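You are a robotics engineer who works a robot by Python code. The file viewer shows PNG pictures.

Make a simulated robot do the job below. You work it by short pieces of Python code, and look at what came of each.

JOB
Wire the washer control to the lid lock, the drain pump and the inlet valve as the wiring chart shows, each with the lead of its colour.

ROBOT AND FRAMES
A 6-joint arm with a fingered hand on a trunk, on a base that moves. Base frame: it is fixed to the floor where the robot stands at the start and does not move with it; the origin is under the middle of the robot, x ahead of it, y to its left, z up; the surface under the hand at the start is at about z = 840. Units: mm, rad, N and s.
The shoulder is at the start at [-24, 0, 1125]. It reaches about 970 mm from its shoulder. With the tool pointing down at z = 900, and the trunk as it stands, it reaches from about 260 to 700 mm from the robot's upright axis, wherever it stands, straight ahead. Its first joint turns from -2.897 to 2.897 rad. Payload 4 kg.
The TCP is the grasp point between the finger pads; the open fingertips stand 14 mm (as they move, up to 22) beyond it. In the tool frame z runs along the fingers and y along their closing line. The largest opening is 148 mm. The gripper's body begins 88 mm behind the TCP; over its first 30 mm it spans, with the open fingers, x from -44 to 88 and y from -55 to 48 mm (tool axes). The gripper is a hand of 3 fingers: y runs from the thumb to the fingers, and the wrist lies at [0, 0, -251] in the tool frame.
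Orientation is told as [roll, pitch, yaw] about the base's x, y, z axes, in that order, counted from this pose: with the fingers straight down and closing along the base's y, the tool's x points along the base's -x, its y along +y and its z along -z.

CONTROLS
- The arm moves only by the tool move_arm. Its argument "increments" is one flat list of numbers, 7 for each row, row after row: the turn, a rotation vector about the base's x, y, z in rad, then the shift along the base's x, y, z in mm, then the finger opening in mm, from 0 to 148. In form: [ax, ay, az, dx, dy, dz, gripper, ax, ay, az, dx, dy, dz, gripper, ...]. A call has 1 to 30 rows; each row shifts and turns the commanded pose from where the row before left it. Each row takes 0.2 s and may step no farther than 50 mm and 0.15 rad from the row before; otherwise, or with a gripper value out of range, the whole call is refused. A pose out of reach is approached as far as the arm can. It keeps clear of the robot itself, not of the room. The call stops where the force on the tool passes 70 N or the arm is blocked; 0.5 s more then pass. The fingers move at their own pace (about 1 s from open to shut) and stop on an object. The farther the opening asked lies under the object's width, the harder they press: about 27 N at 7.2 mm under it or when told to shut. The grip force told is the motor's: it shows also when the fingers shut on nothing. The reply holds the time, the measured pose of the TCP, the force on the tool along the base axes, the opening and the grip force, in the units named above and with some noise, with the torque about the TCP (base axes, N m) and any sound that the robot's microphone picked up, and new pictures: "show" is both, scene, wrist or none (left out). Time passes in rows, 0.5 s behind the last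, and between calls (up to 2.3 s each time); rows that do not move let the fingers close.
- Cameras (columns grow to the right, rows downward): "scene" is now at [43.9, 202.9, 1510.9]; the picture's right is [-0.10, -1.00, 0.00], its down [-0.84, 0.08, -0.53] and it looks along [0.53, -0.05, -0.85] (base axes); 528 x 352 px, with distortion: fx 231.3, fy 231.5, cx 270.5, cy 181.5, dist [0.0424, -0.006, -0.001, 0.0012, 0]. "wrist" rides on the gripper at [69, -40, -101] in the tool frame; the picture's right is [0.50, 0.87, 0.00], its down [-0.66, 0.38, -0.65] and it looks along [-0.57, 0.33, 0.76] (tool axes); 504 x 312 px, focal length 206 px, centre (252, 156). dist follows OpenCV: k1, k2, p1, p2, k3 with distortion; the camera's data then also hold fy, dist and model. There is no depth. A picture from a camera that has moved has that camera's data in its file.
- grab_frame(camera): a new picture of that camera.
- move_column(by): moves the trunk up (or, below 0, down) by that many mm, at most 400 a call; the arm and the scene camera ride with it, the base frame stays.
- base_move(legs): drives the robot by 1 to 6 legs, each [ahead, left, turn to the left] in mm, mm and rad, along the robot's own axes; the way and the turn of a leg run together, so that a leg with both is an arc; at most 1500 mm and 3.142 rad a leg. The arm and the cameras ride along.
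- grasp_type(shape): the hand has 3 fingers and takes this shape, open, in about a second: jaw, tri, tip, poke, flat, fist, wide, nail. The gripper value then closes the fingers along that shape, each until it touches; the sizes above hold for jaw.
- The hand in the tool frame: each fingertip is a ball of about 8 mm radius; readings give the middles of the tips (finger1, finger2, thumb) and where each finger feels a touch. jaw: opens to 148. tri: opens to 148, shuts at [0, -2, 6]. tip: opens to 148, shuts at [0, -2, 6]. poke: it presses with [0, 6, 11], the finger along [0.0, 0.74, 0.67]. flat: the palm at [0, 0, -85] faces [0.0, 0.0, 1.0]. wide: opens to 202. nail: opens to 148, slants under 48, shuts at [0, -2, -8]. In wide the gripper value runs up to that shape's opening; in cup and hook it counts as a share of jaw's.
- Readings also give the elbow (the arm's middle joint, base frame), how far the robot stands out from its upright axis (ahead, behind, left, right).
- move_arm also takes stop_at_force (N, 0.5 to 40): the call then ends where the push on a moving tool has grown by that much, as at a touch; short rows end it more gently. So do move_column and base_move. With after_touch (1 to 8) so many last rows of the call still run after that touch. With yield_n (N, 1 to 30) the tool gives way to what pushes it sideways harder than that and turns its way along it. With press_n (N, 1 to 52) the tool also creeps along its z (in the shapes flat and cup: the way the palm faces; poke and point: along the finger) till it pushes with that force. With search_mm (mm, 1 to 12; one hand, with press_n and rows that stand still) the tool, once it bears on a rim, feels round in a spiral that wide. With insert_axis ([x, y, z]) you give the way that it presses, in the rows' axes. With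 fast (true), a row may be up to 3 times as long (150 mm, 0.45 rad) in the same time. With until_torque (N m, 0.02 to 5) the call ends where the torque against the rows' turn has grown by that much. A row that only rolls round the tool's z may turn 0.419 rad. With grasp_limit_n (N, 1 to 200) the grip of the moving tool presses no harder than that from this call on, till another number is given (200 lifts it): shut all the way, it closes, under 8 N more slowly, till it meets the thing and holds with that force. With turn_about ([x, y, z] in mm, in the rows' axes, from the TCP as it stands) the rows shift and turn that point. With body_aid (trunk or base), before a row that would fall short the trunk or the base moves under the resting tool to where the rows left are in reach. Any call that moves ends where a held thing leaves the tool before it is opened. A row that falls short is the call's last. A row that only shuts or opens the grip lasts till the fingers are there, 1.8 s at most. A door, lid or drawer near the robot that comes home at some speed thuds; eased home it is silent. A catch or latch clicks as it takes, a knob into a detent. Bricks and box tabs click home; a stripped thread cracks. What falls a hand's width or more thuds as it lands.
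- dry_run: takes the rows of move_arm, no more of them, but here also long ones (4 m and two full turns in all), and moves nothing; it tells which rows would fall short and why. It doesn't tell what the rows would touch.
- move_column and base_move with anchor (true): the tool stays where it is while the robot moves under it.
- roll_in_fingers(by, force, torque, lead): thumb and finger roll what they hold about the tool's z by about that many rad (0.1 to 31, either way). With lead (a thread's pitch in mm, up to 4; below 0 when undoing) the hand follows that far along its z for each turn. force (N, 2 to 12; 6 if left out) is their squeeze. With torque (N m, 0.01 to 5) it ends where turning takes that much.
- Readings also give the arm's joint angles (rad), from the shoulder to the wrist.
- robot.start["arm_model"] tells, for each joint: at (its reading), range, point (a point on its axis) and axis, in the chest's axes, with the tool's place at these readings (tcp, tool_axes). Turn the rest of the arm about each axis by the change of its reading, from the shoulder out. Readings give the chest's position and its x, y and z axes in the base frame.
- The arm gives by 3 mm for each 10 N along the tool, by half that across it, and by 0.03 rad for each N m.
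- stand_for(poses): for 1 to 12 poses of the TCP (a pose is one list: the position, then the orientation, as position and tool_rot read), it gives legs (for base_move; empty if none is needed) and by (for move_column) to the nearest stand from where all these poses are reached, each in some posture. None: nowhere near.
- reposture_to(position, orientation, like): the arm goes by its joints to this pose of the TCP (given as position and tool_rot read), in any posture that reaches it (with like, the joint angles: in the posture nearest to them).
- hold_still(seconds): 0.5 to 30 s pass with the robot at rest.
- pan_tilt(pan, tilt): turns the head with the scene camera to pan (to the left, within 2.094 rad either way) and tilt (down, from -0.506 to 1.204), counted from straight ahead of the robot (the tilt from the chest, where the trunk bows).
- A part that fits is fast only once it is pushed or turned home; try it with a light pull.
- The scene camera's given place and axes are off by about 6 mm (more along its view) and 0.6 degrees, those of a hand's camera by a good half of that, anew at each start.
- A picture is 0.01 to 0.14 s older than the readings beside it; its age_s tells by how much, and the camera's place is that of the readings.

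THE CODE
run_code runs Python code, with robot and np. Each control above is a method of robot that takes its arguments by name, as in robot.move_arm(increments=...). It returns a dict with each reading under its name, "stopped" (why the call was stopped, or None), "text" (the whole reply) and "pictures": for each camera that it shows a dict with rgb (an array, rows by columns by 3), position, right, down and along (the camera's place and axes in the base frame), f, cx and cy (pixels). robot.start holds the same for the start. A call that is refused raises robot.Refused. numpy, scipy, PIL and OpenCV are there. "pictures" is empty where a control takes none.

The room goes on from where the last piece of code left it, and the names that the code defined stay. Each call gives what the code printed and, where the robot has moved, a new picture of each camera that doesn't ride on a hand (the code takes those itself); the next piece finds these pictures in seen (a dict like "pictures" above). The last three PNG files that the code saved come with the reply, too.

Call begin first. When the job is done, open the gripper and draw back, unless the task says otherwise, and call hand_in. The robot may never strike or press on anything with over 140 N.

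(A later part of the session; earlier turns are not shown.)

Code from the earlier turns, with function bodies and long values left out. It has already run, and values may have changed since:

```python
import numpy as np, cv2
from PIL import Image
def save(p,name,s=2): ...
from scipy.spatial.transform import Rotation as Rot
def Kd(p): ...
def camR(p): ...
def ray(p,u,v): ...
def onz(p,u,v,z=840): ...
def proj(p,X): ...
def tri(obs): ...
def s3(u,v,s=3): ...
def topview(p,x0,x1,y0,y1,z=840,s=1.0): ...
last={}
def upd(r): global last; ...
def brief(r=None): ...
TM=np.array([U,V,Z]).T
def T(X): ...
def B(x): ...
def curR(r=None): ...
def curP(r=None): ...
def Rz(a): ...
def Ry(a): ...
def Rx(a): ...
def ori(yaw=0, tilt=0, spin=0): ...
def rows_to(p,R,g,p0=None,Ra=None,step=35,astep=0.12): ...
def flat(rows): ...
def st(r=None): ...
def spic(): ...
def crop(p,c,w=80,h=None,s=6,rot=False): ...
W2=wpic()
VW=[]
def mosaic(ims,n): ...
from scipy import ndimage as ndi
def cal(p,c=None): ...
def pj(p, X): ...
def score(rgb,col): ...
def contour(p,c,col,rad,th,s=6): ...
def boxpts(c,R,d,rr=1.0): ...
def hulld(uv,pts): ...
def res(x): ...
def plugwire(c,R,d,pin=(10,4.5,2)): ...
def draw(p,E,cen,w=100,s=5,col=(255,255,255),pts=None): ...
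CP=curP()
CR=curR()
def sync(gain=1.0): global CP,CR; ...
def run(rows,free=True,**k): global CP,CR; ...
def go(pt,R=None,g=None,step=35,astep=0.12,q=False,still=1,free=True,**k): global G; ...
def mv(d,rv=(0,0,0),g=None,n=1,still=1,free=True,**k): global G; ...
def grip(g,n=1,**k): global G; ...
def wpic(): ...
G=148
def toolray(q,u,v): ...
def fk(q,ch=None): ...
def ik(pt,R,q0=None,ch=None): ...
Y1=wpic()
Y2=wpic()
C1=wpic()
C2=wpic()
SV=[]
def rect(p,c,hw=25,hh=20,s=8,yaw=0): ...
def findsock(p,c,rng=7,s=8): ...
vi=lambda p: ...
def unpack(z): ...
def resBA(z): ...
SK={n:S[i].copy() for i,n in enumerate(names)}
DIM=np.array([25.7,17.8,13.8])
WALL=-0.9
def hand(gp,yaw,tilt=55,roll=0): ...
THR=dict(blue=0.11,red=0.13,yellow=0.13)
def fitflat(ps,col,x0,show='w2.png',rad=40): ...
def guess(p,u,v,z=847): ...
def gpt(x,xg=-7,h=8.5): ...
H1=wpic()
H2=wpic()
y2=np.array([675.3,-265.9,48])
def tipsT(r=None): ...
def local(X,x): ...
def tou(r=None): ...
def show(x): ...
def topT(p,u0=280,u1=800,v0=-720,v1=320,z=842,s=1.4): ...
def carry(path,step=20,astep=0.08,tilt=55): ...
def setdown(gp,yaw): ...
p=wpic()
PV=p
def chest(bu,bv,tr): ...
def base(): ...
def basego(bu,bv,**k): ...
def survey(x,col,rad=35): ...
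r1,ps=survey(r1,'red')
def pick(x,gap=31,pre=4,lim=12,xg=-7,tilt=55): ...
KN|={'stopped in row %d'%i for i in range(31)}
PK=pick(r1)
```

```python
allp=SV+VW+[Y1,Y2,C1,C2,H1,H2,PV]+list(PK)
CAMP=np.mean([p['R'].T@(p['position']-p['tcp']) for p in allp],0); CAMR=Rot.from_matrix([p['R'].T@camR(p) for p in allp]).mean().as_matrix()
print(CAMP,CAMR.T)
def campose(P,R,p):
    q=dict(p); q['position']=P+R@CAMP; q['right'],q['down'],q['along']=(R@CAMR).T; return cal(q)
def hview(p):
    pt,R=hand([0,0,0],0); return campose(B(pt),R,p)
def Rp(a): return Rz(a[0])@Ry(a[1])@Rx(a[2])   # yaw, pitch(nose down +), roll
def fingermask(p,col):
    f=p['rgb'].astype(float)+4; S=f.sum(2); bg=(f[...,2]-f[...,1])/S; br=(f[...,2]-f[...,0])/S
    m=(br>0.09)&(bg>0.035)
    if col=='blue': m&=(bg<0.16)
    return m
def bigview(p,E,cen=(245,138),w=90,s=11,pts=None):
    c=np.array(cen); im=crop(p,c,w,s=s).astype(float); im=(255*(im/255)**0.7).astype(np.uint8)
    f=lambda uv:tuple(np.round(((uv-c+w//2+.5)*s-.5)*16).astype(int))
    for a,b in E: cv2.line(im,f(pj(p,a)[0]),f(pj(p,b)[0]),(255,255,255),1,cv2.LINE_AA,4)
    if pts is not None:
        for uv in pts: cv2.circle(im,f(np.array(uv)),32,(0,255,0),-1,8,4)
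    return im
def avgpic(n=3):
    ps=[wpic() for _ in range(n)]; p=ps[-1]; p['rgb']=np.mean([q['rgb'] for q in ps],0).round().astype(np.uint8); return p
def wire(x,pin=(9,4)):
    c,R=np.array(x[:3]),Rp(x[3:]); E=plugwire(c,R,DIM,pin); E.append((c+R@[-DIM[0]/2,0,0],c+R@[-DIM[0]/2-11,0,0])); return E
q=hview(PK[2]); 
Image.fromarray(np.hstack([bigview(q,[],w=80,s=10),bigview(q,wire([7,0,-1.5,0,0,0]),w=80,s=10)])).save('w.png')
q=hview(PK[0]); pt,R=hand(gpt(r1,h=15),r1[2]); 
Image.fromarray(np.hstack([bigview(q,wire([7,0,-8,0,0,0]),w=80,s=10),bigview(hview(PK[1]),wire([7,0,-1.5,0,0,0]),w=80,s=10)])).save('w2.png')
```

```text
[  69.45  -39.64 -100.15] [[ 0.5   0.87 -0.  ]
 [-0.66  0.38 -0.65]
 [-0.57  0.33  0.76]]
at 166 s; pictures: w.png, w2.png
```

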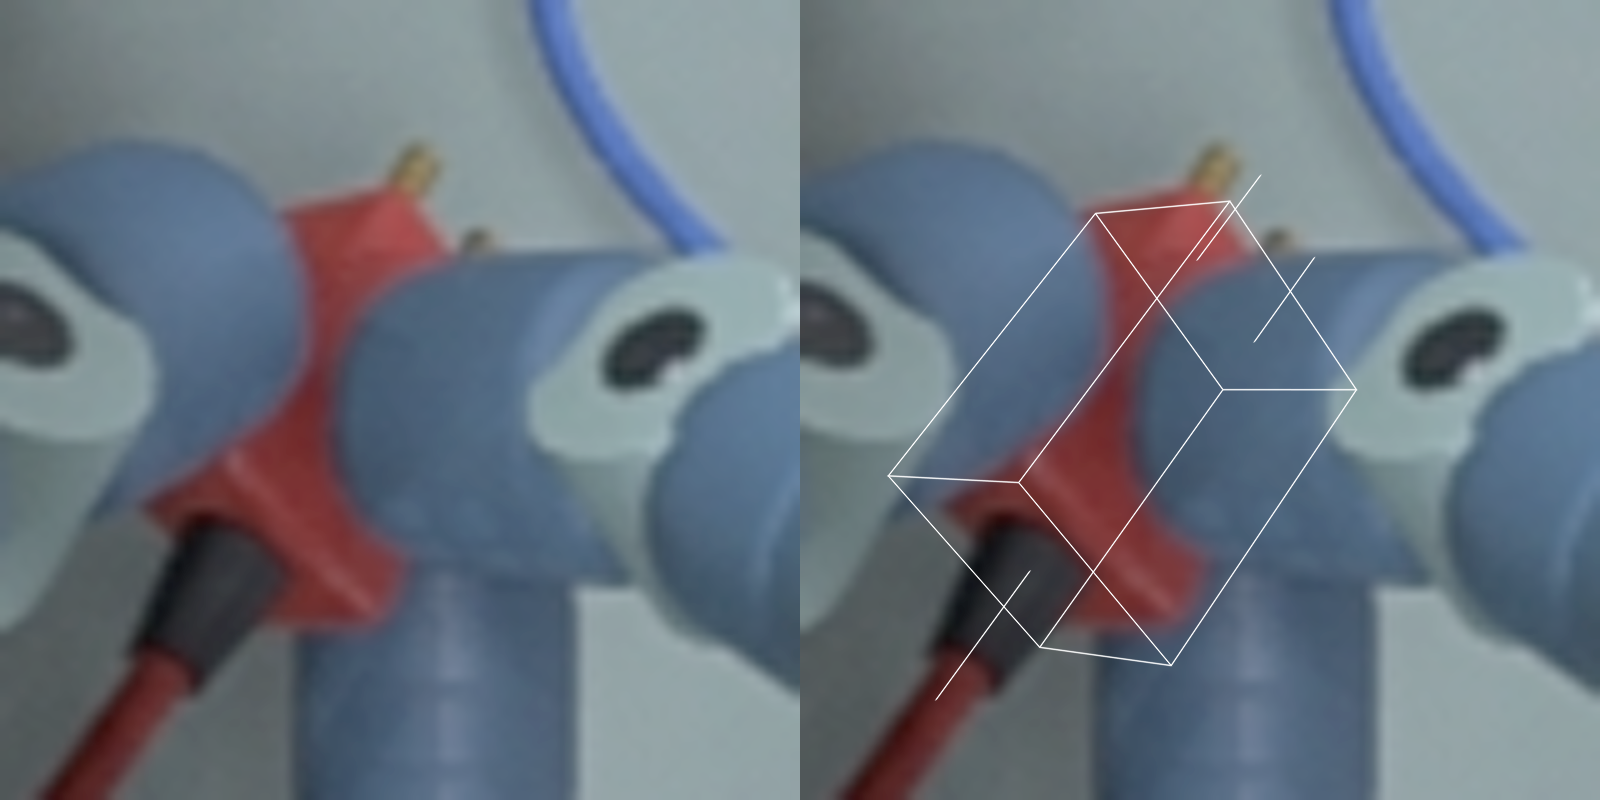

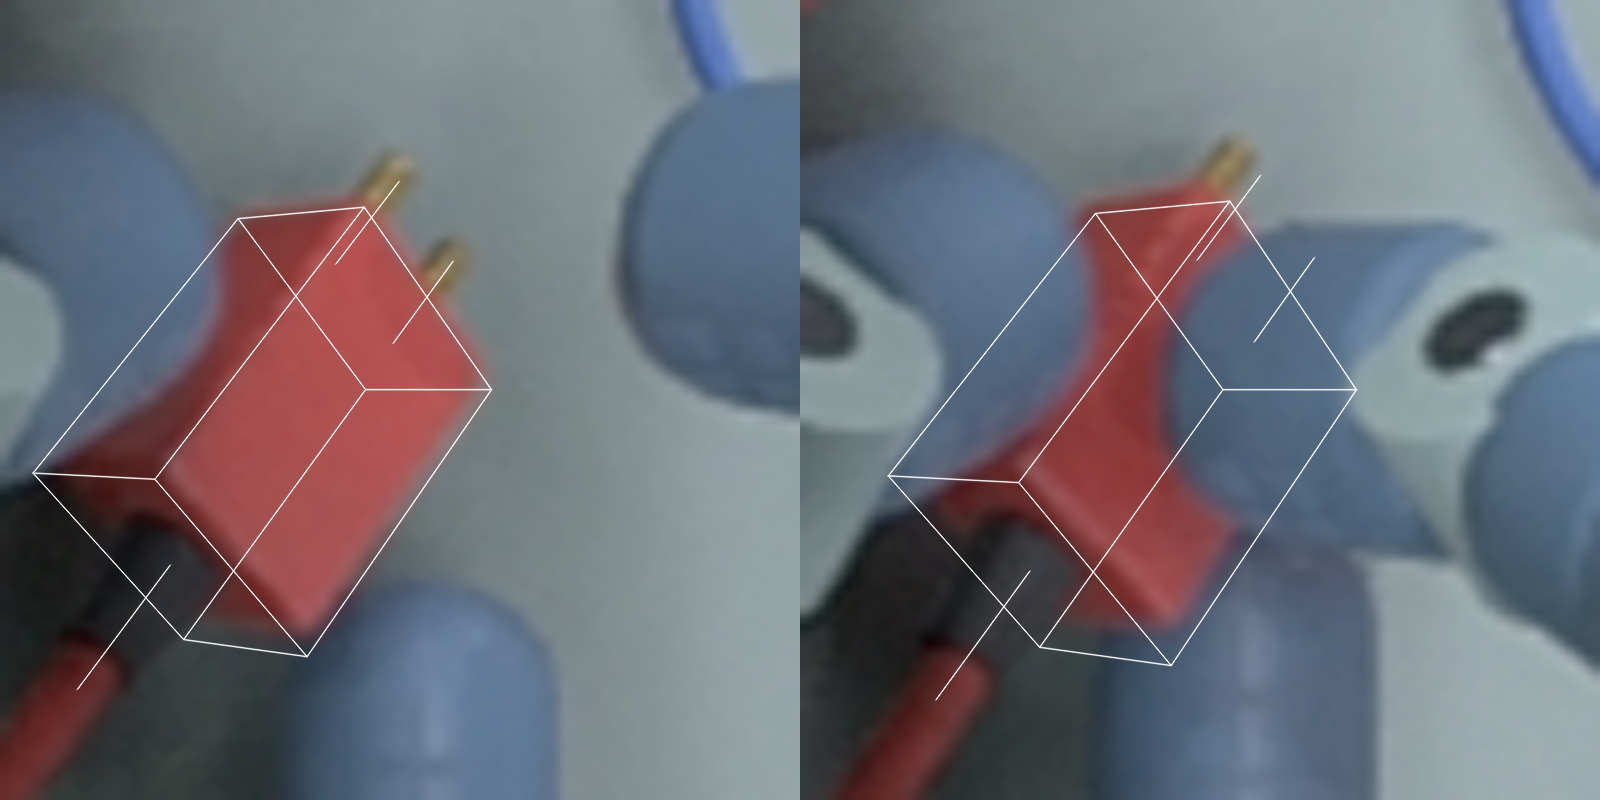

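```python
SH=dict(L=25.7,W=17.8,H=13.8,pl=9.0,ps=4.0,pr=1.6,rl=10.5,r0=4.0,r1=2.8)
_a=np.linspace(0,2*np.pi,20,endpoint=False); _c=np.c_[np.zeros(20),np.cos(_a),np.sin(_a)]
_s=np.vstack([_c*np.cos(t)+[np.sin(t),0,0] for t in (0,.4,.8,1.2,1.5)])
def parts(sh):
    L,W,H=sh['L']/2,sh['W']/2,sh['H']/2
    body=boxpts(np.zeros(3),np.eye(3),[2*L,2*W,2*H],1.0); e=0.25
    top=np.array([[a*(L-e),b*(W-e),H-e] for a in(-1,1) for b in(-1,1)]); 
    left=np.array([[a*(L-e),W-e,b*(H-e)] for a in(-1,1) for b in(-1,1)]); right=left*[1,-1,1]
    rear=np.array([[-(L-e),a*(W-e),b*(H-e)] for a in(-1,1) for b in(-1,1)])
    pins=[np.vstack([_c*sh['pr']+[L,s*sh['ps'],0],_s*sh['pr']+[L+sh['pl']-sh['pr'],s*sh['ps'],0]]) for s in(-1,1)]
    rel=np.vstack([_c*sh['r0']+[-L,0,0],_c*sh['r1']+[-L-sh['rl'],0,0]])
    cab=np.vstack([_c*2.1+[-L-sh['rl'],0,0],_c*2.1+[-L-sh['rl']-5,0,0]])
    return body,top,left,right,rear,pins,rel,cab
def render(q,c,R,sh,o,w,ss=8):
    body,top,left,right,rear,pins,rel,cab=parts(sh)
    lab=np.zeros((w*ss,w*ss),np.uint8); cam=(T(q['position'])-c)@R
    def poly(P):
        uv=((pj(q,P@R.T+c)-o+.5)*ss-.5).astype(np.float32); return np.round(cv2.convexHull(uv)[:,0]*16).astype(np.int32)
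    def fill(P,k,im=lab): cv2.fillConvexPoly(im,poly(P),k,8,4)
    for P in pins: fill(P,4)
    bm=np.zeros_like(lab); fill(body,1,bm); fm=np.ones_like(lab)
    if cam[1]>sh['W']/2: fill(np.vstack([left,left+[0,2,0]-[0,0,2]*np.array(1)]),2,fm)
    if cam[1]<-sh['W']/2: fill(np.vstack([right,right+[0,-2,-2]]),2,fm)
    if cam[0]<-sh['L']/2: fill(np.vstack([rear,rear+[-1,0,-2]]),3,fm)
    fill(top,1,fm)
    lab[bm>0]=fm[bm>0]; fill(rel,5); fill(cab,6)
    cov=np.stack([cv2.GaussianBlur(cv2.resize((lab==k).astype(np.float32),(w,w),interpolation=cv2.INTER_AREA),(0,0),0.55) for k in range(7)],-1)
    return cov
class PF:
    def __init__(s,q,c,R,col,w=90,inhand=False,extra=None):
        s.q=q; s.w=w; s.o=np.round(pj(q,c)[0]).astype(int)-w//2; s.col=col; s.inhand=inhand
        pad=lambda a:np.pad(a,((100,100),(100,100))+((0,0),)*(a.ndim-2))[s.o[1]+100:s.o[1]+100+w,s.o[0]+100:s.o[0]+100+w]
        s.im=pad(q['rgb']); occ=ndi.binary_opening(fingermask(q,col),iterations=1)
        s.occ=pad(occ); s.extra=None if extra is None else pad(extra); s.prep(c,R,SH)
    def prep(s,c,R,sh):
        cov=render(s.q,c,R,sh,s.o,s.w); fg=cov[...,0]<0.8
        occ=s.occ.copy()
        if s.inhand:   # the far finger lies behind the plug
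            vv,uu=np.mgrid[:s.w,:s.w]; vv=vv+s.o[1]; uu=uu+s.o[0]
            occ&=~((vv>s.inhand)&(uu>231)&(uu<262))
        if s.extra is not None: occ|=s.extra
        occ=ndi.binary_dilation(occ,iterations=2)
        hole=(ndi.binary_dilation(fg,iterations=3)|occ)
        if True:
            pm=ndi.binary_dilation((score(s.im,s.col)>THR[s.col]+(0.06 if s.col=='blue' else 0)),iterations=2); hole|=pm
        s.bg=cv2.inpaint(s.im,hole.astype(np.uint8),3,cv2.INPAINT_TELEA).astype(float)
        uvc=pj(s.q,R@[-sh['L']/2-sh['rl']-2.5,0,0]+c)[0]-s.o; ax=uvc-(pj(s.q,c)[0]-s.o); ax/=np.linalg.norm(ax)
        vv,uu=np.mgrid[:s.w,:s.w]
        s.m=ndi.binary_dilation(fg,iterations=3)&~occ&(((uu-uvc[0])*ax[0]+(vv-uvc[1])*ax[1])<0)
        s.y=s.im[s.m].astype(float); s.b=s.bg[s.m]; s.sc=max(np.median(s.b),40)
    def res(s,c,R,sh):
        cov=render(s.q,c,R,sh,s.o,s.w)[s.m]; y=s.y-cov[:,:1]*s.b; A=cov[:,1:]
        k=np.linalg.solve(A.T@A+1e-2*np.eye(6),A.T@y); s.k=k
        return ((y-A@k)/s.sc).ravel()
def lm(f,x,h,it=12,fs=0.08,nprior=0):
    x=np.array(x,float); h=np.array(h,float)
    def cost(r): 
        n=len(r)-nprior; return (fs**2*np.log1p((r[:n]/fs)**2)).sum()+(r[n:]**2).sum()
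    r=f(x); lam=1e-3
    for i in range(it):
        J=np.array([(f(x+d)-f(x-d))/2 for d in np.diag(h)]).T; n=len(r)-nprior
        wt=np.r_[1/(1+(r[:n]/fs)**2),np.ones(nprior)]; Hh=J.T@(J*wt[:,None]); g=J.T@(wt*r); ok=False
        for t in range(6):
            d=-np.linalg.solve(Hh+lam*np.diag(np.diag(Hh)),g); r2=f(x+d*h)
            if cost(r2)<cost(r): x=x+d*h; r=r2; lam/=5; ok=True; break
            lam*=8
        if not ok or np.abs(d).max()<0.02: break
    return x,r,Hh
# tune sizes on table views from behind
TV=[(cal(ps[0]),r1,'red'),(cal(ps[1]),r1,'red'),(campose(PK[0]['CP'],PK[0]['CR'],PK[0]),r1,'red'),(cal(H2),y2,'yellow'),(cal(W2),[623.9,110.3,61.4],'blue'),(cal(W2),[585.7,131.6,61.2],'blue'),(cal(VW[1]),[585.7,131.6,61.2],'blue')]
PFs=[];XS=[]
for q,x,col in TV:
    pf=PF(q,np.array([x[0],x[1],847]),Rz(x[2]),col); x=np.array(x,float)
    for j in range(2):
        x,r,_=lm(lambda x:pf.res(np.array([x[0],x[1],847]),Rz(x[2]),SH),x,[.3,.3,1]); pf.prep(np.array([x[0],x[1],847]),Rz(x[2]),SH)
    PFs.append(pf);XS.append(x); print(x,np.abs(r).mean())
keys=list(SH)
def fall(z):
    sh=dict(zip(keys,z[:9])); return np.concatenate([pf.res(np.array([x[0],x[1],847]),Rz(x[2]),sh) for pf,x in zip(PFs,z[9:].reshape(-1,3))])
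import time; t0=time.time()
z,r,_=lm(fall,np.r_[[SH[k] for k in keys],np.ravel(XS)],[.25]*9+[.3,.3,1]*len(XS),it=5); print(dict(zip(keys,z[:9].round(2))),z[9:].reshape(-1,3),np.abs(r).mean(),time.time()-t0)
SH=dict(zip(keys,z[:9]))
def outline(q,c,R,cen=None,w=80,s=8,sh=None):
    sh=sh or SH; cen=np.round(pj(q,c)[0]).astype(int) if cen is None else np.array(cen); im=bigview(q,[],cen,w,s).copy()
    body,top,left,right,rear,pins,rel,cab=parts(sh)
    for P in [body,top,rel]+pins:
        uv=((pj(q,P@R.T+c)-cen+w//2+.5)*s-.5).astype(np.float32); cv2.polylines(im,[np.round(cv2.convexHull(uv)[:,0]*16).astype(np.int32)],True,(255,255,255),1,cv2.LINE_AA,4)
    return im
Image.fromarray(mosaic([outline(pf.q,np.array([x[0],x[1],847]),Rz(x[2]),w=70,s=6) for pf,x in zip(PFs,z[9:].reshape(-1,3))],4)).save('w.png')
```

```text
[ 482.17 -248.99  130.49] 0.07267441962587741
[ 482.41 -248.75  130.26] 0.08438084026341623
[ 481.29 -248.44  130.62] 0.06396046471751753
[ 674.86 -265.11   47.23] 0.11883772905102105
[624.71 110.01  61.46] 0.057603919507055706
[586.33 131.38  61.33] 0.058489089771830476
[584.31 132.42  60.92] 0.08328218359364281
{'L': np.float64(25.78), 'W': np.float64(17.51), 'H': np.float64(13.64), 'pl': np.float64(9.3), 'ps': np.float64(4.03), 'pr': np.float64(1.74), 'rl': np.float64(9.91), 'r0': np.float64(4.3), 'r1': np.float64(2.83)} [[ 482.14 -249.12  130.69]
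 [ 482.44 -248.83  130.28]
 [ 481.28 -248.37  130.61]
 [ 674.92 -265.2    47.22]
 [ 624.68  110.03   61.55]
 [ 586.29  131.38   61.36]
 [ 584.13  132.43   60.62]] 0.07425421392461946 23.9779269695282
at 166 s; pictures: w.png
```

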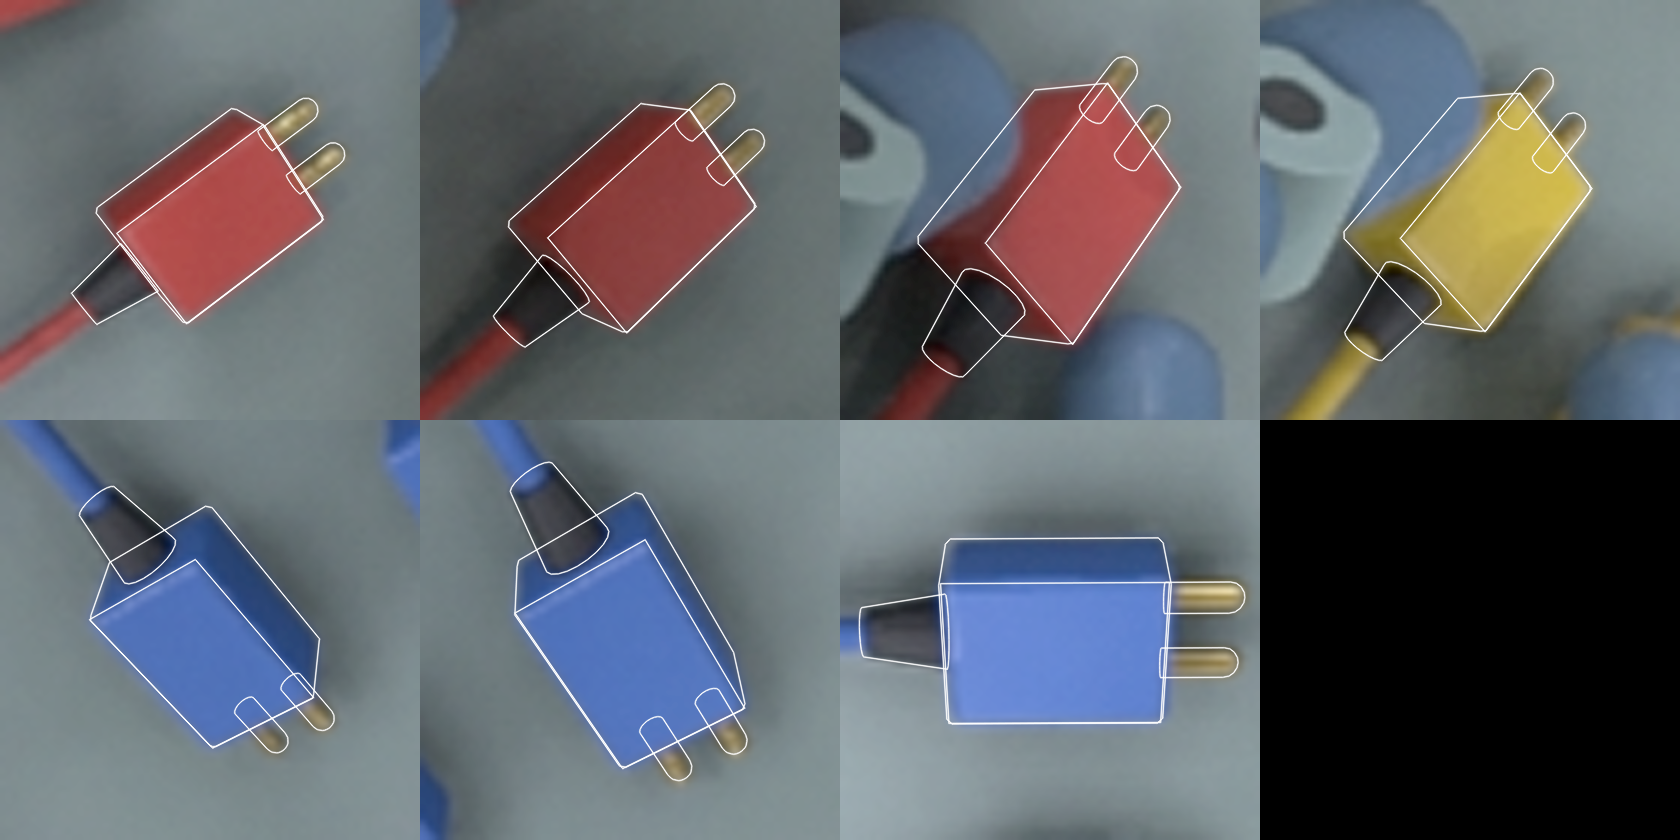

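```python
def inhand(col,x0=None,p=None,vb=153,showit=True,name='w2.png'):
    p=p or avgpic(); q=hview(p); pt,Rh=hand([0,0,0],0)
    tp=np.array([T(B(pt)+Rh@t) for t in p['tips']]); mid=(tp[1]+tp[2])/2
    x=np.array([8.5,0,-2,0,5,0.] if x0 is None else x0,float)
    pf=PF(q,x[:3],Rp(x[3:]),col,inhand=vb)
    def f(x):
        R=Rp(x[3:]); y=((np.array([mid[0],0.5*mid[1],mid[2]])-x[:3])@R)[1]
        return np.r_[pf.res(x[:3],R,SH),0.15*y/0.5,0.15*x[5]/5,0.15*x[3]/5]
    for j in range(3):
        x,r,Hh=lm(f,x,[.3,.3,.3,1,1,1],nprior=3); pf.prep(x[:3],Rp(x[3:]),SH)
    tip=x[:3]+Rp(x[3:])@[SH['L']/2+SH['pl'],0,0]
    print('inhand',x,'tip',tip,'pinch in plug',(mid-x[:3])@Rp(x[3:]),'res',np.abs(r).mean().round(3))
    if showit: Image.fromarray(np.hstack([bigview(q,[],(245,138),80,9),outline(q,x[:3],Rp(x[3:]),(245,138),80,9)])).save(name)
    return x
inhand('red',p=PK[1],name='w3.png'); xh=inhand('red',p=PK[2],name='w4.png')
path=[([500,-245,905],120,45),([560,-215,915],80,30),([620,-185,915],35,20),([650,-165,905],0,25),([660,-160,890],0,55)]
q=None
for gp,yaw,tl in path:
    q,e,m=ik(*hand(gp,yaw,tl),q); print(q,e,m)
```

```text
inhand [ 9.1  -0.04 -3.51  3.89 -0.2  -3.96] tip [31.24  1.47 -3.44] pinch in plug [-8.21  0.64  3.92] res 0.1
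inhand [ 9.53 -0.71 -5.09  2.51  3.48 -2.27] tip [31.66  0.26 -6.44] pinch in plug [-8.19  0.81  5.62] res 0.092
[-0.09  0.57  0.    1.07  0.68  1.64 -1.04] 0.0 1.64
[-0.22  0.42  0.    1.21  0.48  1.13 -0.32] 0.0 1.13
[-0.39  0.58  0.    0.9  -0.    1.12  0.8 ] 0.0 1.03
[-0.49  0.68  0.    0.78 -0.33  1.11  1.6 ] 0.0 1.06
[-0.56  0.48  0.    1.44 -1.41  0.52  2.66] 0.0 0.52
at 166 s; pictures: w3.png, w4.png
```

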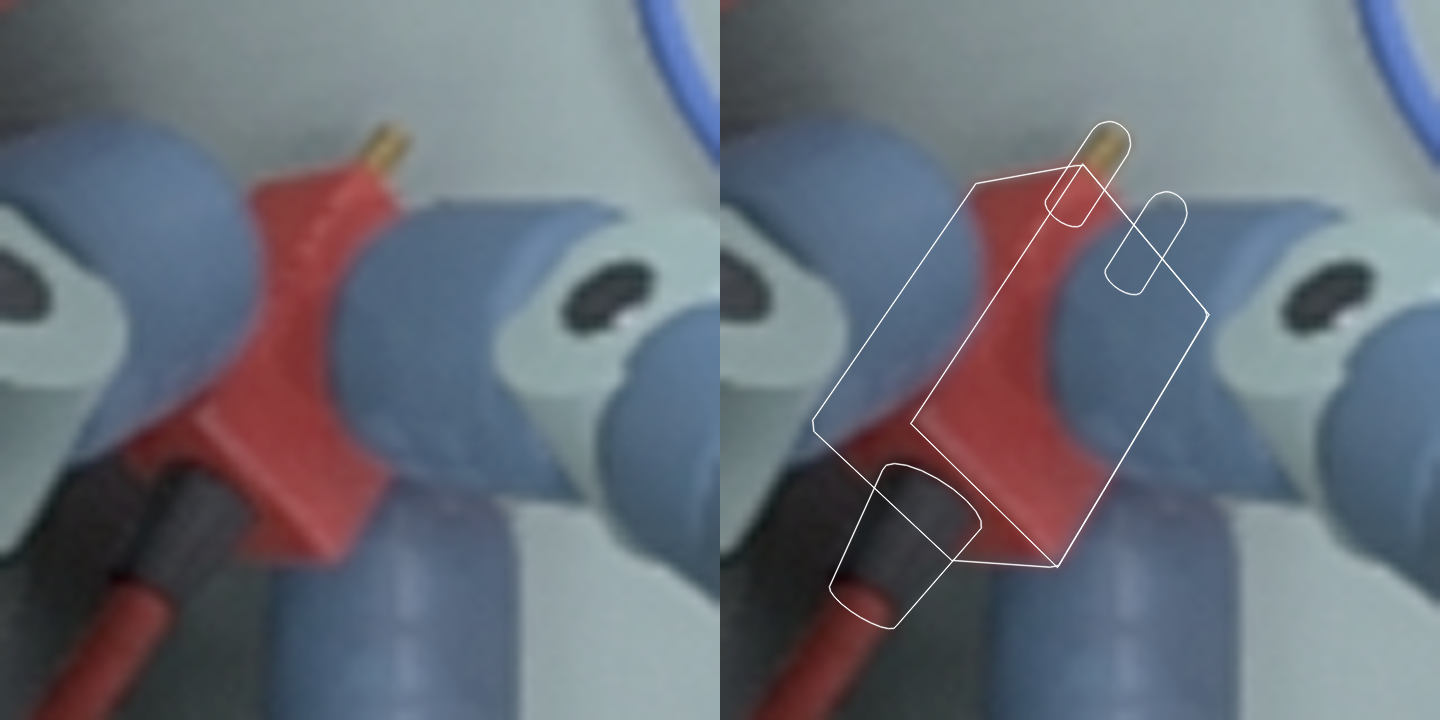

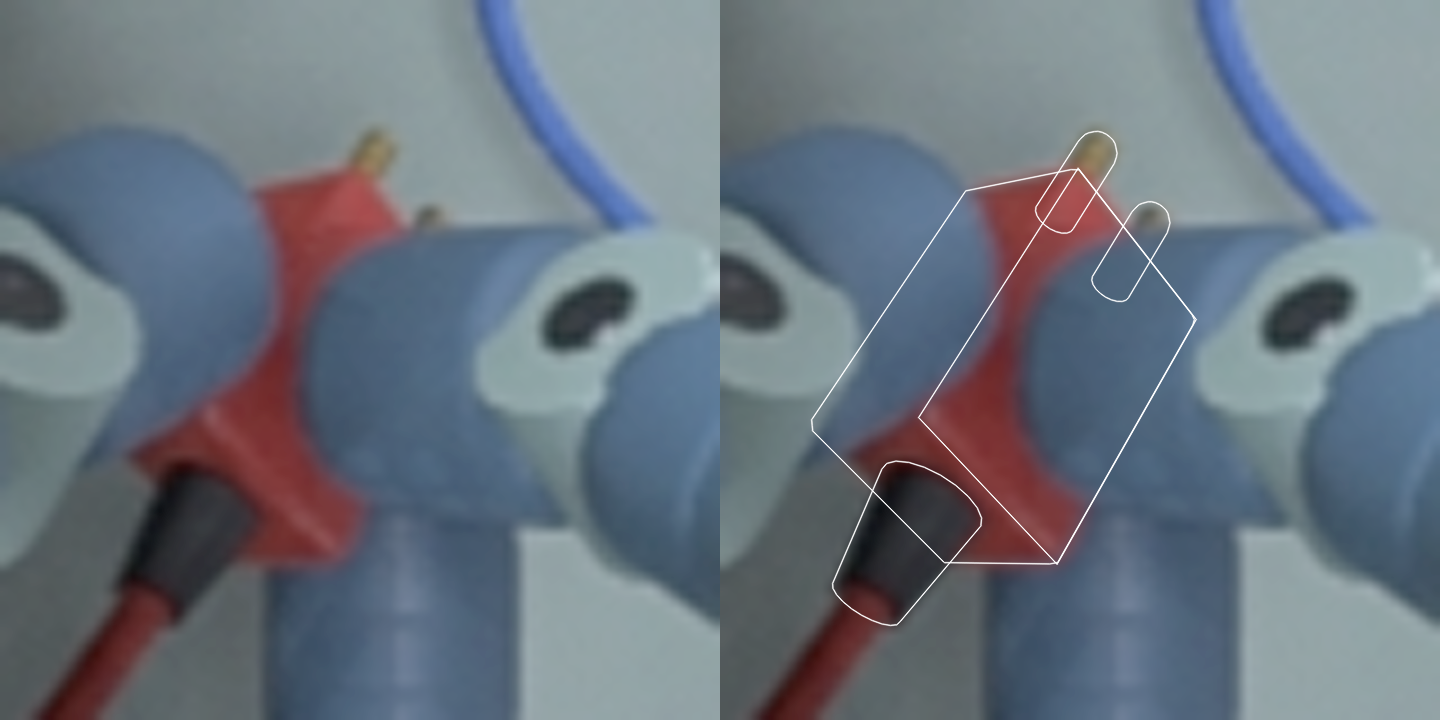

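```python
path=[([500,-245,885],120,45),([560,-215,892],80,30),([620,-185,892],35,22),([645,-165,892],0,28),([655,-160,890],0,55)]
carry(path,step=15,astep=0.07); print(last['fingertips'],last.get('touch'),last['joint angles'])
p=avgpic(); xh=inhand('red',xh,p); save(p,'w.png',2)
```

```text
t 176.1 P [ 657.46 -158.89  898.6 ] rpy [  36.21   45.26 -134.  ] F [ 0.84  0.11 -0.2 ] gap 13.0 gf 12.3  
[[2.1, 1.2, 3.4], [-13.1, 8.2, 5.8], [-0.5, -15.6, 5.0]] [[-2.1, -1.5, 7.0], [-10.1, 4.7, 6.7], [-1.7, -11.4, 5.9]] [-0.564, 0.473, 0.0, 1.466, -1.45, 0.525, 2.702]
inhand [ 9.73 -1.11 -5.4   3.27  2.78 -1.09] tip [31.86  0.15 -6.48] pinch in plug [-9.17  1.31  6.32] res 0.094
at 176 s; pictures: scene, w2.png, w.png
```

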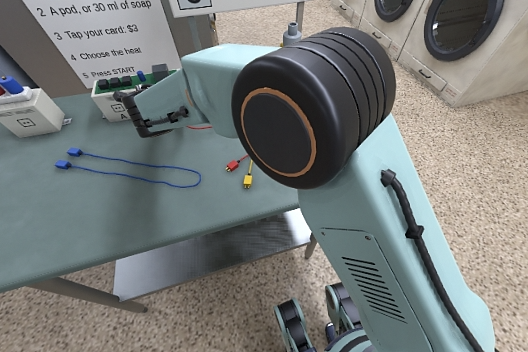

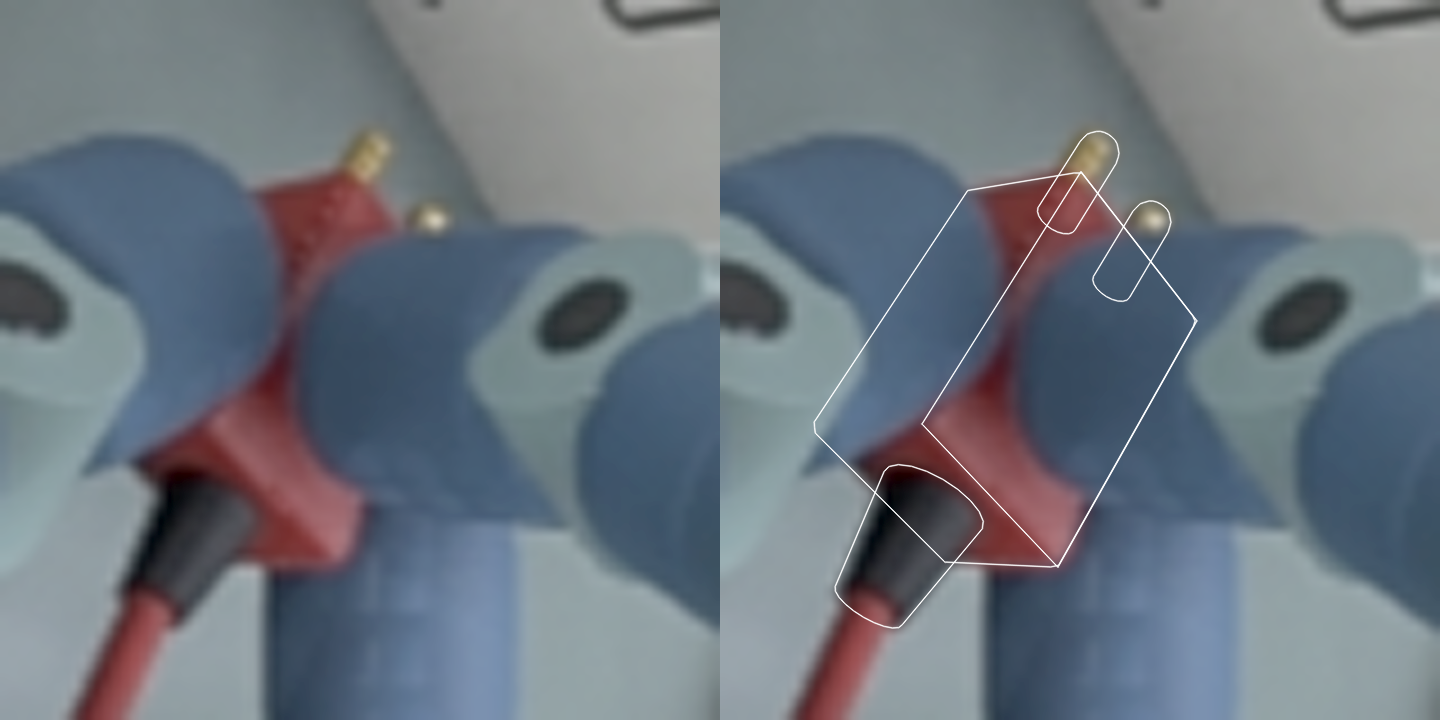

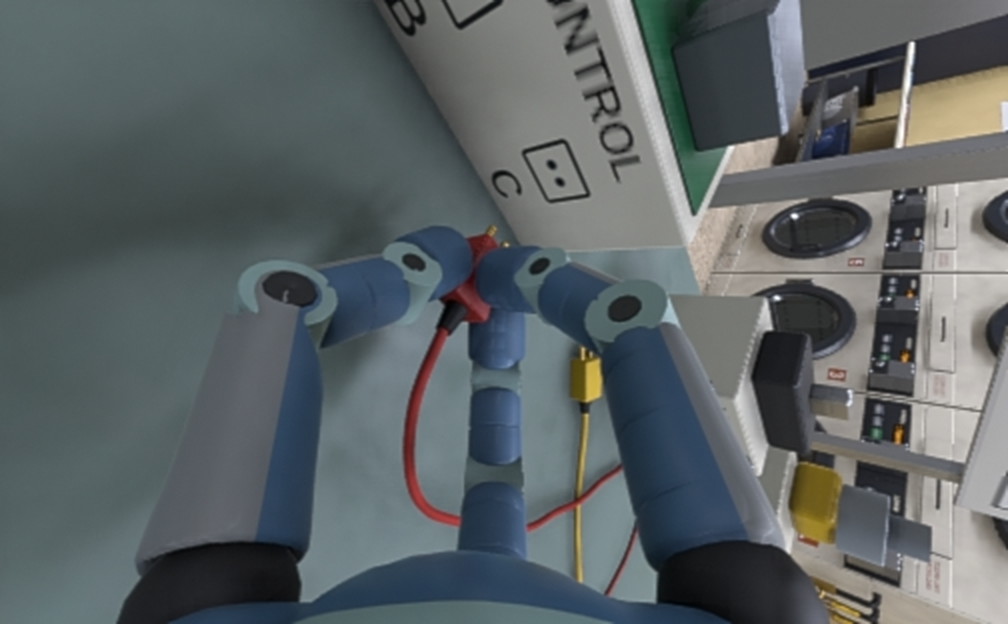

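```python
def tiph(x): return x[:3]+Rp(x[3:])@[SH['L']/2+SH['pl'],0,0]
def pose_for(x,S,gap,dv=0,dz=0,yaw=None):
    yaw=WALL if yaw is None else yaw
    Rw=Rz(yaw)@Rp(x[3:]).T; tip=np.array(S)+Rz(yaw)@[-gap,dv,dz]
    pt,Rh=hand([0,0,0],0); return tip+Rw@(pt-tiph(x)), TM@Rw@TM.T@Rh
def Hframe(P=None,R=None):
    P=CP if P is None else P; R=CR if R is None else R
    pt,Rh=hand([0,0,0],0); Rw=TM.T@R@Rh.T@TM; return T(P)-Rw@pt,Rw
def tipnow(x,P=None,R=None):
    o,Rw=Hframe(P,R); return o+Rw@tiph(x)
def seesock(p,S,rng=5):
    q=campose(p['CP'],p['CR'],p); uv,X,m=findsock(q,S,rng); print('socket seen',X,round(float(m),2)); return X
SC=seesock(p,SK['C'])
go(*pose_for(xh,SK['C'],15),step=8,astep=.04); p=avgpic(); SC=seesock(p,SK['C']); print(last['joint angles'])
go(*pose_for(xh,SC,5),step=4,stop_at_force=2); p=avgpic(); xh=inhand('red',xh,p,showit=False); print('tip',tipnow(xh),tipnow(xh,curP(),curR()))
def sockview(p,x,S,name='w.png'):
    q=hview(p); im=outline(q,x[:3],Rp(x[3:]),(250,125),80,9); q2=campose(p['CP'],p['CR'],p)
    for sy in(-1,1):
        for du in (0,):
            uv=pj(q2,np.array(S)+[du,4*sy,0])[0]; cv2.drawMarker(im,tuple(np.round((uv-[250,125]+40+.5)*9-.5).astype(int)),(0,255,0),0,14,1)
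    fr=np.array([[0,a*13,b*11] for a,b in[(1,1),(1,-1),(-1,-1),(-1,1)]])+S
    cv2.polylines(im,[np.round((pj(q2,fr)-[250,125]+40+.5)*9-.5).astype(np.int32)],True,(0,255,0),1,cv2.LINE_AA)
    Image.fromarray(np.hstack([bigview(q,[],(250,125),80,9),im])).save(name)
sockview(p,xh,SC)
```

```text
socket seen [ 726.78 -161.13  886.  ] 0.98
t 177.3 P [ 680.86 -156.77  898.9 ] rpy [  37.47   47.84 -137.9 ] F [-0.55 -0.71  0.4 ] gap 12.4 gf 12.0  
socket seen [ 726.78 -161.13  886.37] 0.98
[-0.571, 0.548, 0.0, 1.358, -1.466, 0.595, 2.763]
t 178.3 P [ 690.17 -158.09  900.7 ] rpy [  37.47   47.84 -137.9 ] F [ 0.74 -0.19 -0.1 ] gap 12.4 gf 11.9  
inhand [ 9.62 -0.94 -5.19  2.86  3.16  1.37] tip [31.75  0.16 -6.41] pinch in plug [-8.62  1.32  5.75] res 0.116
tip [ 721.71 -160.81  886.09] [ 721.83 -160.14  885.06]
at 178 s; pictures: scene, w.png
```

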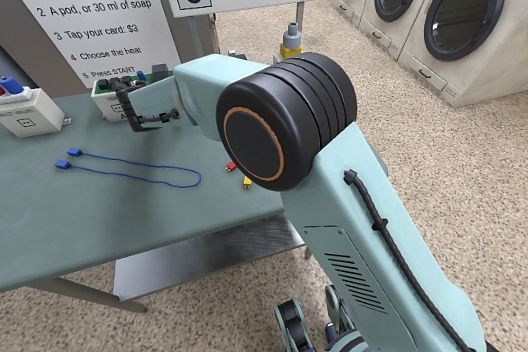

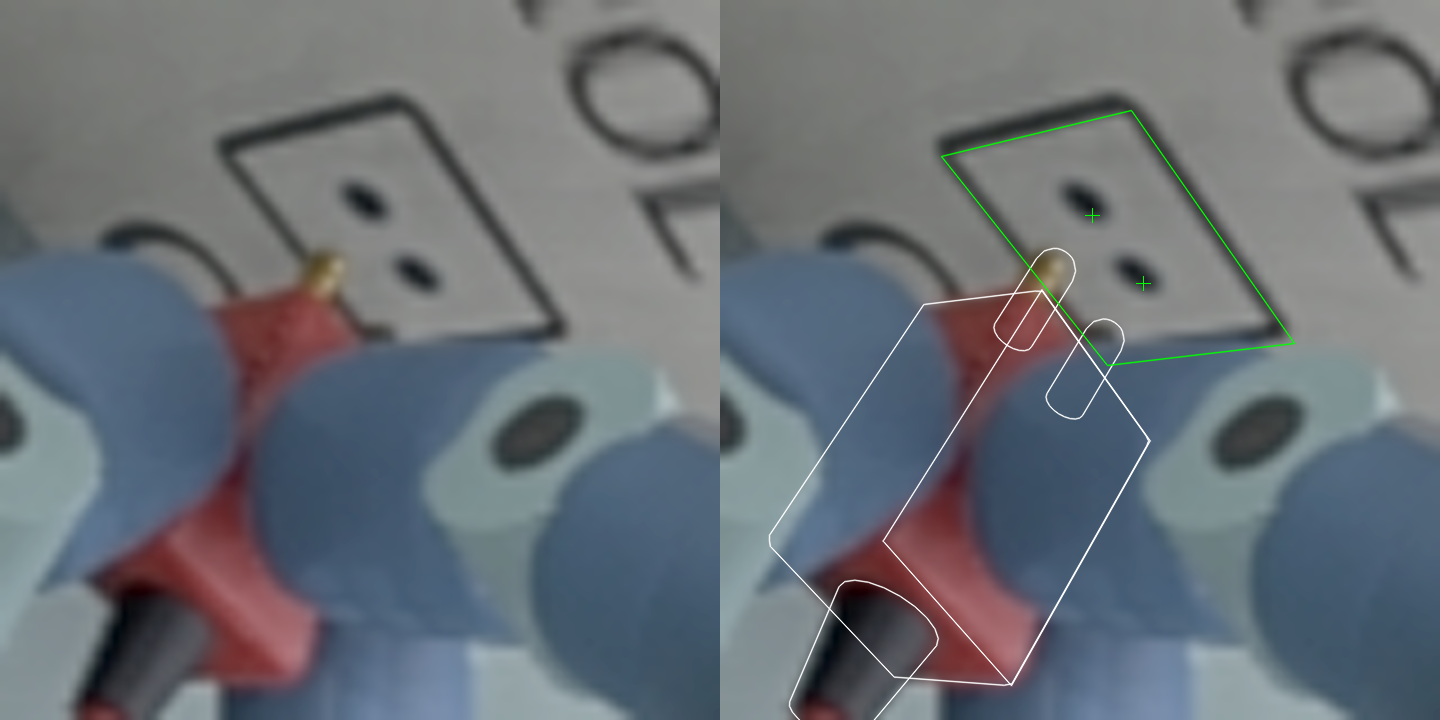

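```python
SC=seesock(p,SC,3)
go(*pose_for(xh,SC,4),step=4,q=True)
UW=Rz(WALL)@[1,0,0]
def creep(d,f,stepmm=0.7):
    n=int(np.ceil(abs(d)/stepmm)); r=mv(UW*d,n=n,still=0,stop_at_force=f,free=False); txt=r['text']
    snd=[l for l in txt.split('\n') if 'sound' in l or 'click' in l]
    r=run([[0]*6+[G]]*3,free=False); snd+=[l for l in r['text'].split('\n') if 'sound' in l or 'click' in l]
    print('tip',tipnow(xh),'meas',tipnow(xh,curP(),curR()),'F',T(r['mean force']),'gf',r['gripper_force'],'gap',r['finger_gap'],snd)
creep(7,2)
p=avgpic(); sockview(p,xh,SC)
```

```text
socket seen [ 726.78 -159.88  886.5 ] 0.97
tip [ 730.07 -159.94  886.29] meas [ 730.43 -159.69  886.06] F [ 0.06 -0.12 -0.01] gf 12.0 gap 12.4 []
at 182 s; pictures: scene, w.png
```

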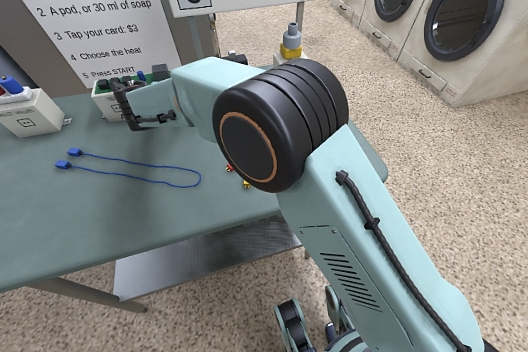

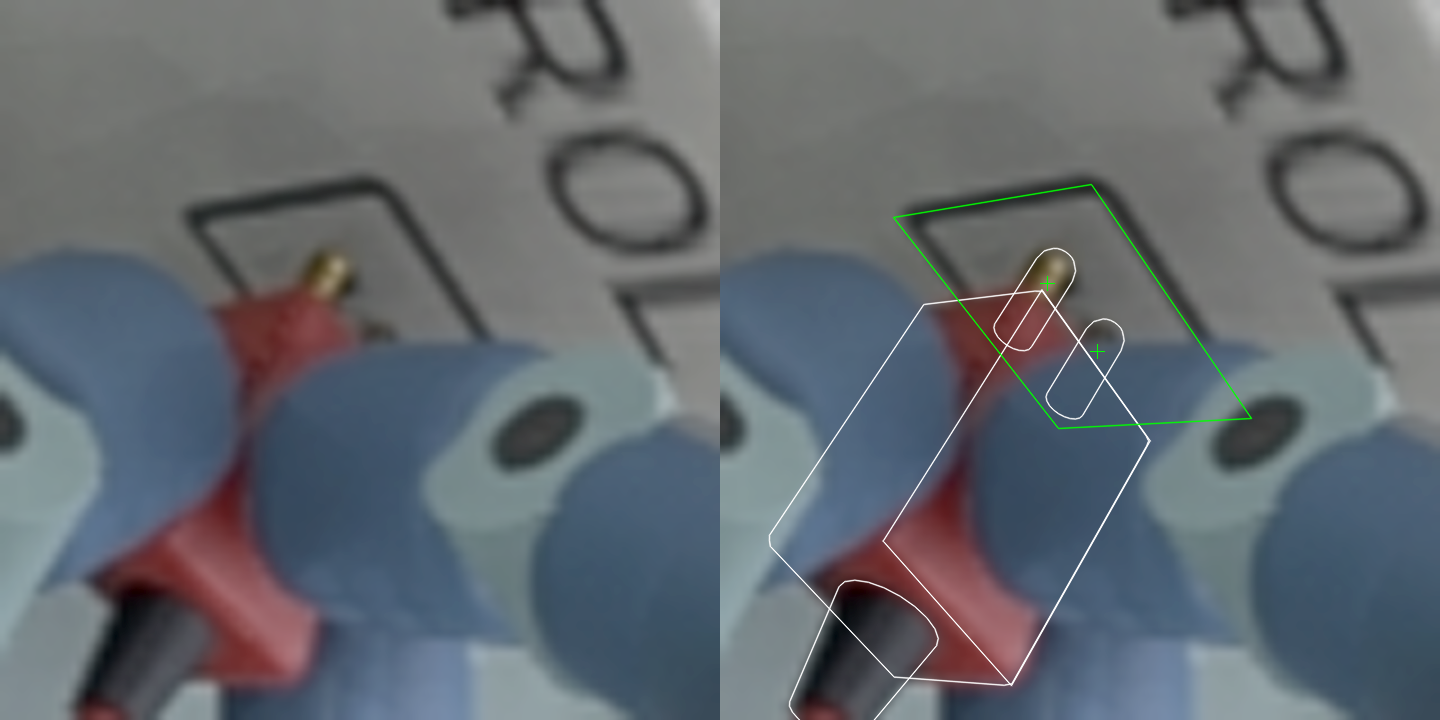

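```python
creep(4,1.5,0.5)
p=avgpic(); sockview(p,xh,SC); print(last['fingertips'],last.get('touch'))
```

```text
STOPPED stopped in row 2: the force on the tool changed by as much as was asked; the commanded pose now lies on the row's line, as far along as the tool got
tip [ 730.59 -159.82  886.16] meas [ 730.51 -159.75  886.16] F [-0.84 -0.33  0.41] gf 12.3 gap 12.5 []
[[2.1, 1.2, 3.4], [-13.1, 8.2, 5.8], [-0.4, -15.6, 6.1]] [[-3.1, -1.2, 7.4], [-9.7, 4.1, 5.8], [-1.7, -11.7, 5.9]]
at 183 s; pictures: scene, w.png
```

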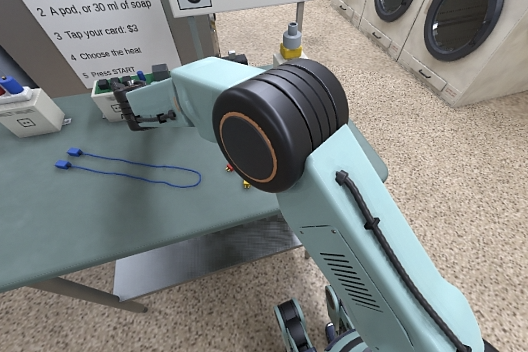

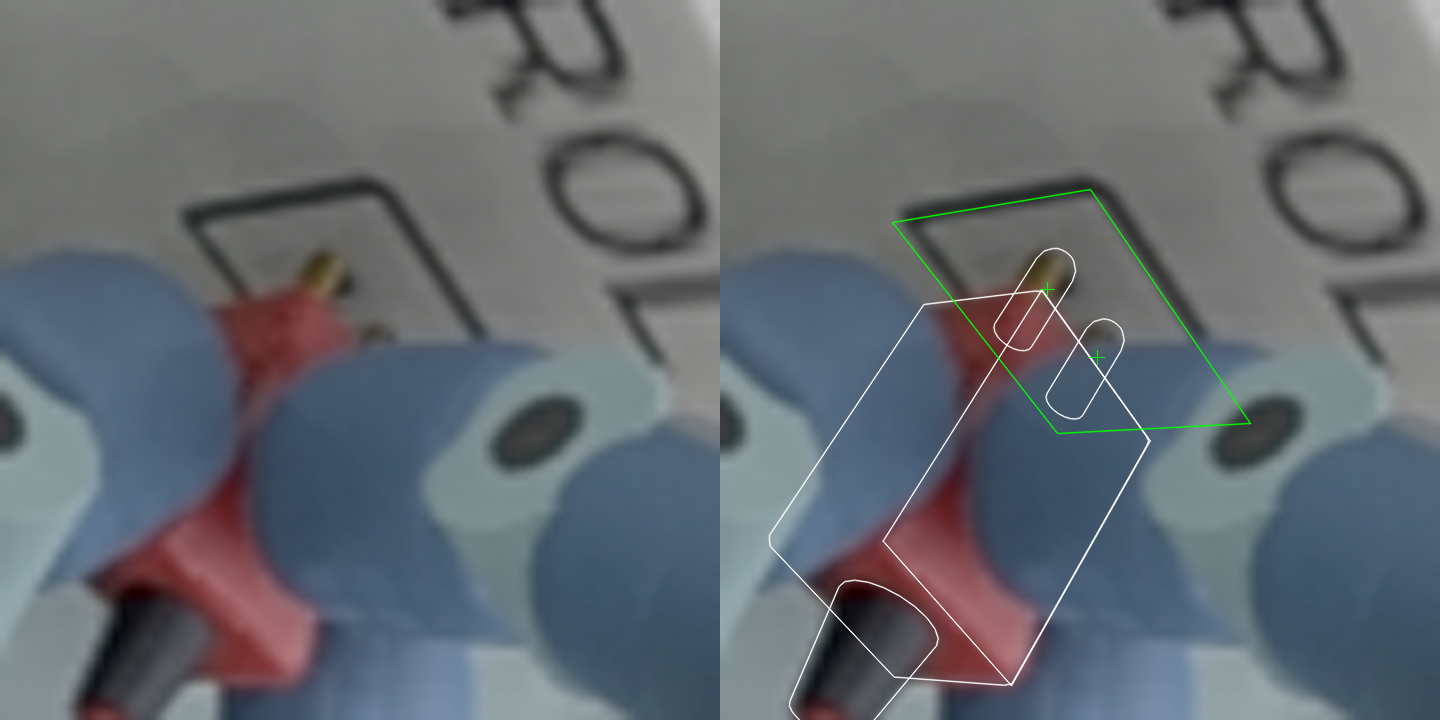

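```python
def findframe(q,S,rng=5,s=6,col='red'):
    hw=16+rng;hh=14+rng
    im=rect(q,S,hw,hh,s).astype(np.float32)
    sat=(im.max(2)-im.min(2))/(im.sum(2)/3+4); bad=ndi.binary_dilation(sat>0.2,iterations=int(1.5*s))
    g=im.mean(2); dark=1-g/cv2.morphologyEx(g,cv2.MORPH_CLOSE,np.ones((5*s,5*s),np.uint8)); dark[bad]=0
    a=np.arange(16,-16,-1/s)[None,:];b=np.arange(14,-14,-1/s)[:,None]
    d=np.maximum(abs(a)-FR[0],abs(b)-FR[1]); t=np.exp(-d**2/(2*.7**2)).astype(np.float32)
    m=cv2.matchTemplate(dark.astype(np.float32),t,cv2.TM_CCORR); j,i=np.unravel_index(m.argmax(),m.shape)
    return np.array(S)+[0,hw-i/s-16,hh-j/s-14]
# frame size from a clean view
qq=cal(SV[9]); uv,X,m=findsock(qq,SK['C']); g=rect(qq,X,18,16,10).mean(2)
pr=g[120:200].mean(0); pc=g[:,120:240].mean(1); print(18-np.argmin(pr[:100])/10,18-(260+np.argmin(pr[260:]))/10,16-np.argmin(pc[:100])/10,16-(220+np.argmin(pc[220:]))/10)
FR=[(260+np.argmin(pr[260:])-np.argmin(pr[:100]))/20,(220+np.argmin(pc[220:])-np.argmin(pc[:100]))/20]; print(FR)
def touchoff(p,x,S):
    # both in the plane of the face: socket centre and the ray through the pins' tip
    q=campose(p['CP'],p['CR'],p); o,Rw=Hframe(p['CP'],p['CR']); tip=o+Rw@tiph(x); c=T(q['position'])
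    Sx=findframe(q,S); t2=c+(tip-c)*(S[0]-c[0])/(tip[0]-c[0])
    print('socket',Sx,'tip on face',t2,'move by',Sx-t2); return Sx-t2,Sx,t2
xh2=inhand('red',xh,p,showit=False)
off,Sx,t2=touchoff(p,xh2,SC)
q=campose(p['CP'],p['CR'],p); im=rect(q,Sx,18,16,25); im=(255*(im/255)**.6).astype(np.uint8)
for sy in(-1,1):
    cv2.circle(im,(int((18-4*sy)*25),16*25),50,(0,255,0),1); cv2.drawMarker(im,(int((18-4*sy+off[1])*25),int((16+off[2])*25)),(255,0,0),0,20,1)
Image.fromarray(im).save('w.png')
```

```text
12.6 -12.7 10.7 -10.8
[np.float64(12.65), np.float64(10.75)]
inhand [ 9.48 -0.88 -5.1   3.36  2.8   2.74] tip [31.61  0.42 -6.19] pinch in plug [-8.43  1.46  5.69] res 0.125
socket [ 726.78 -159.21  887.83] tip on face [ 726.78 -156.42  890.62] move by [ 0.   -2.79 -2.79]
at 183 s; pictures: w.png
```

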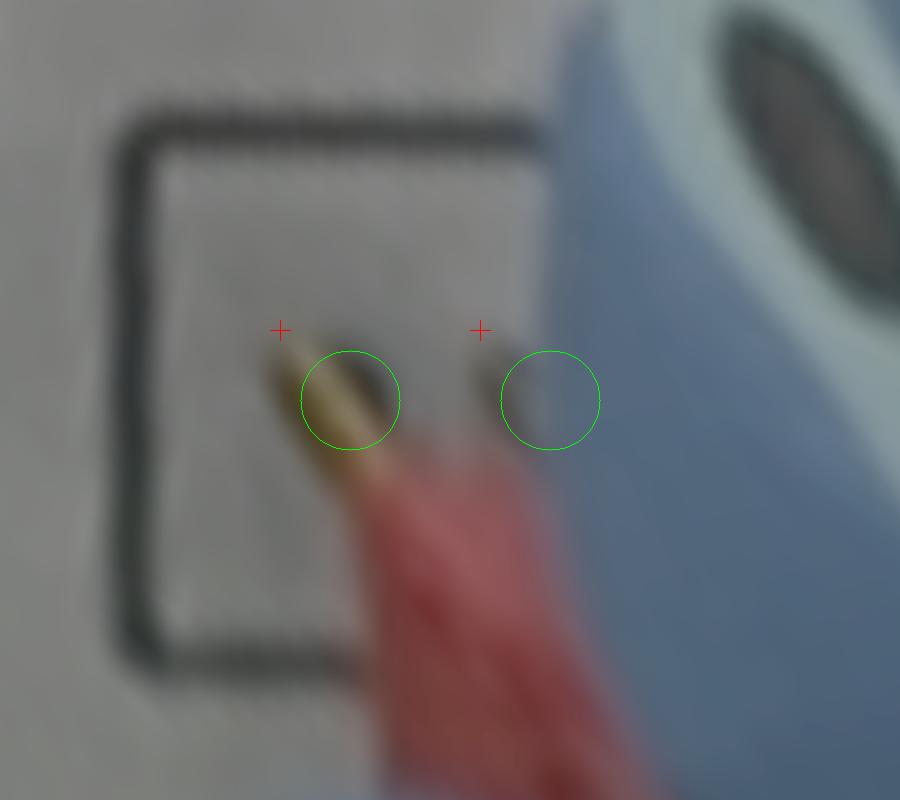

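```python
mv(-2*UW,still=0,free=False); mv([0,-2.4,-2.1],still=1,free=False)
creep(6,3,0.6)
p=avgpic(); sockview(p,xh,SC); print(last['fingertips'],last.get('touch'))
```

```text
STOPPED stopped in row 8: the force on the tool changed by as much as was asked; the commanded pose now lies on the row's line, as far along as the tool got
tip [ 731.2  -161.83  884.85] meas [ 729.99 -162.92  883.95] F [-1.95  0.37  0.5 ] gf 12.3 gap 12.4 []
[[2.1, 1.2, 3.4], [-13.1, 8.2, 5.8], [-0.4, -15.6, 6.1]] [[-2.9, -0.6, 7.2], [-10.3, 4.2, 6.3], [-2.2, -12.1, 5.6]]
at 187 s; pictures: scene, w.png
```

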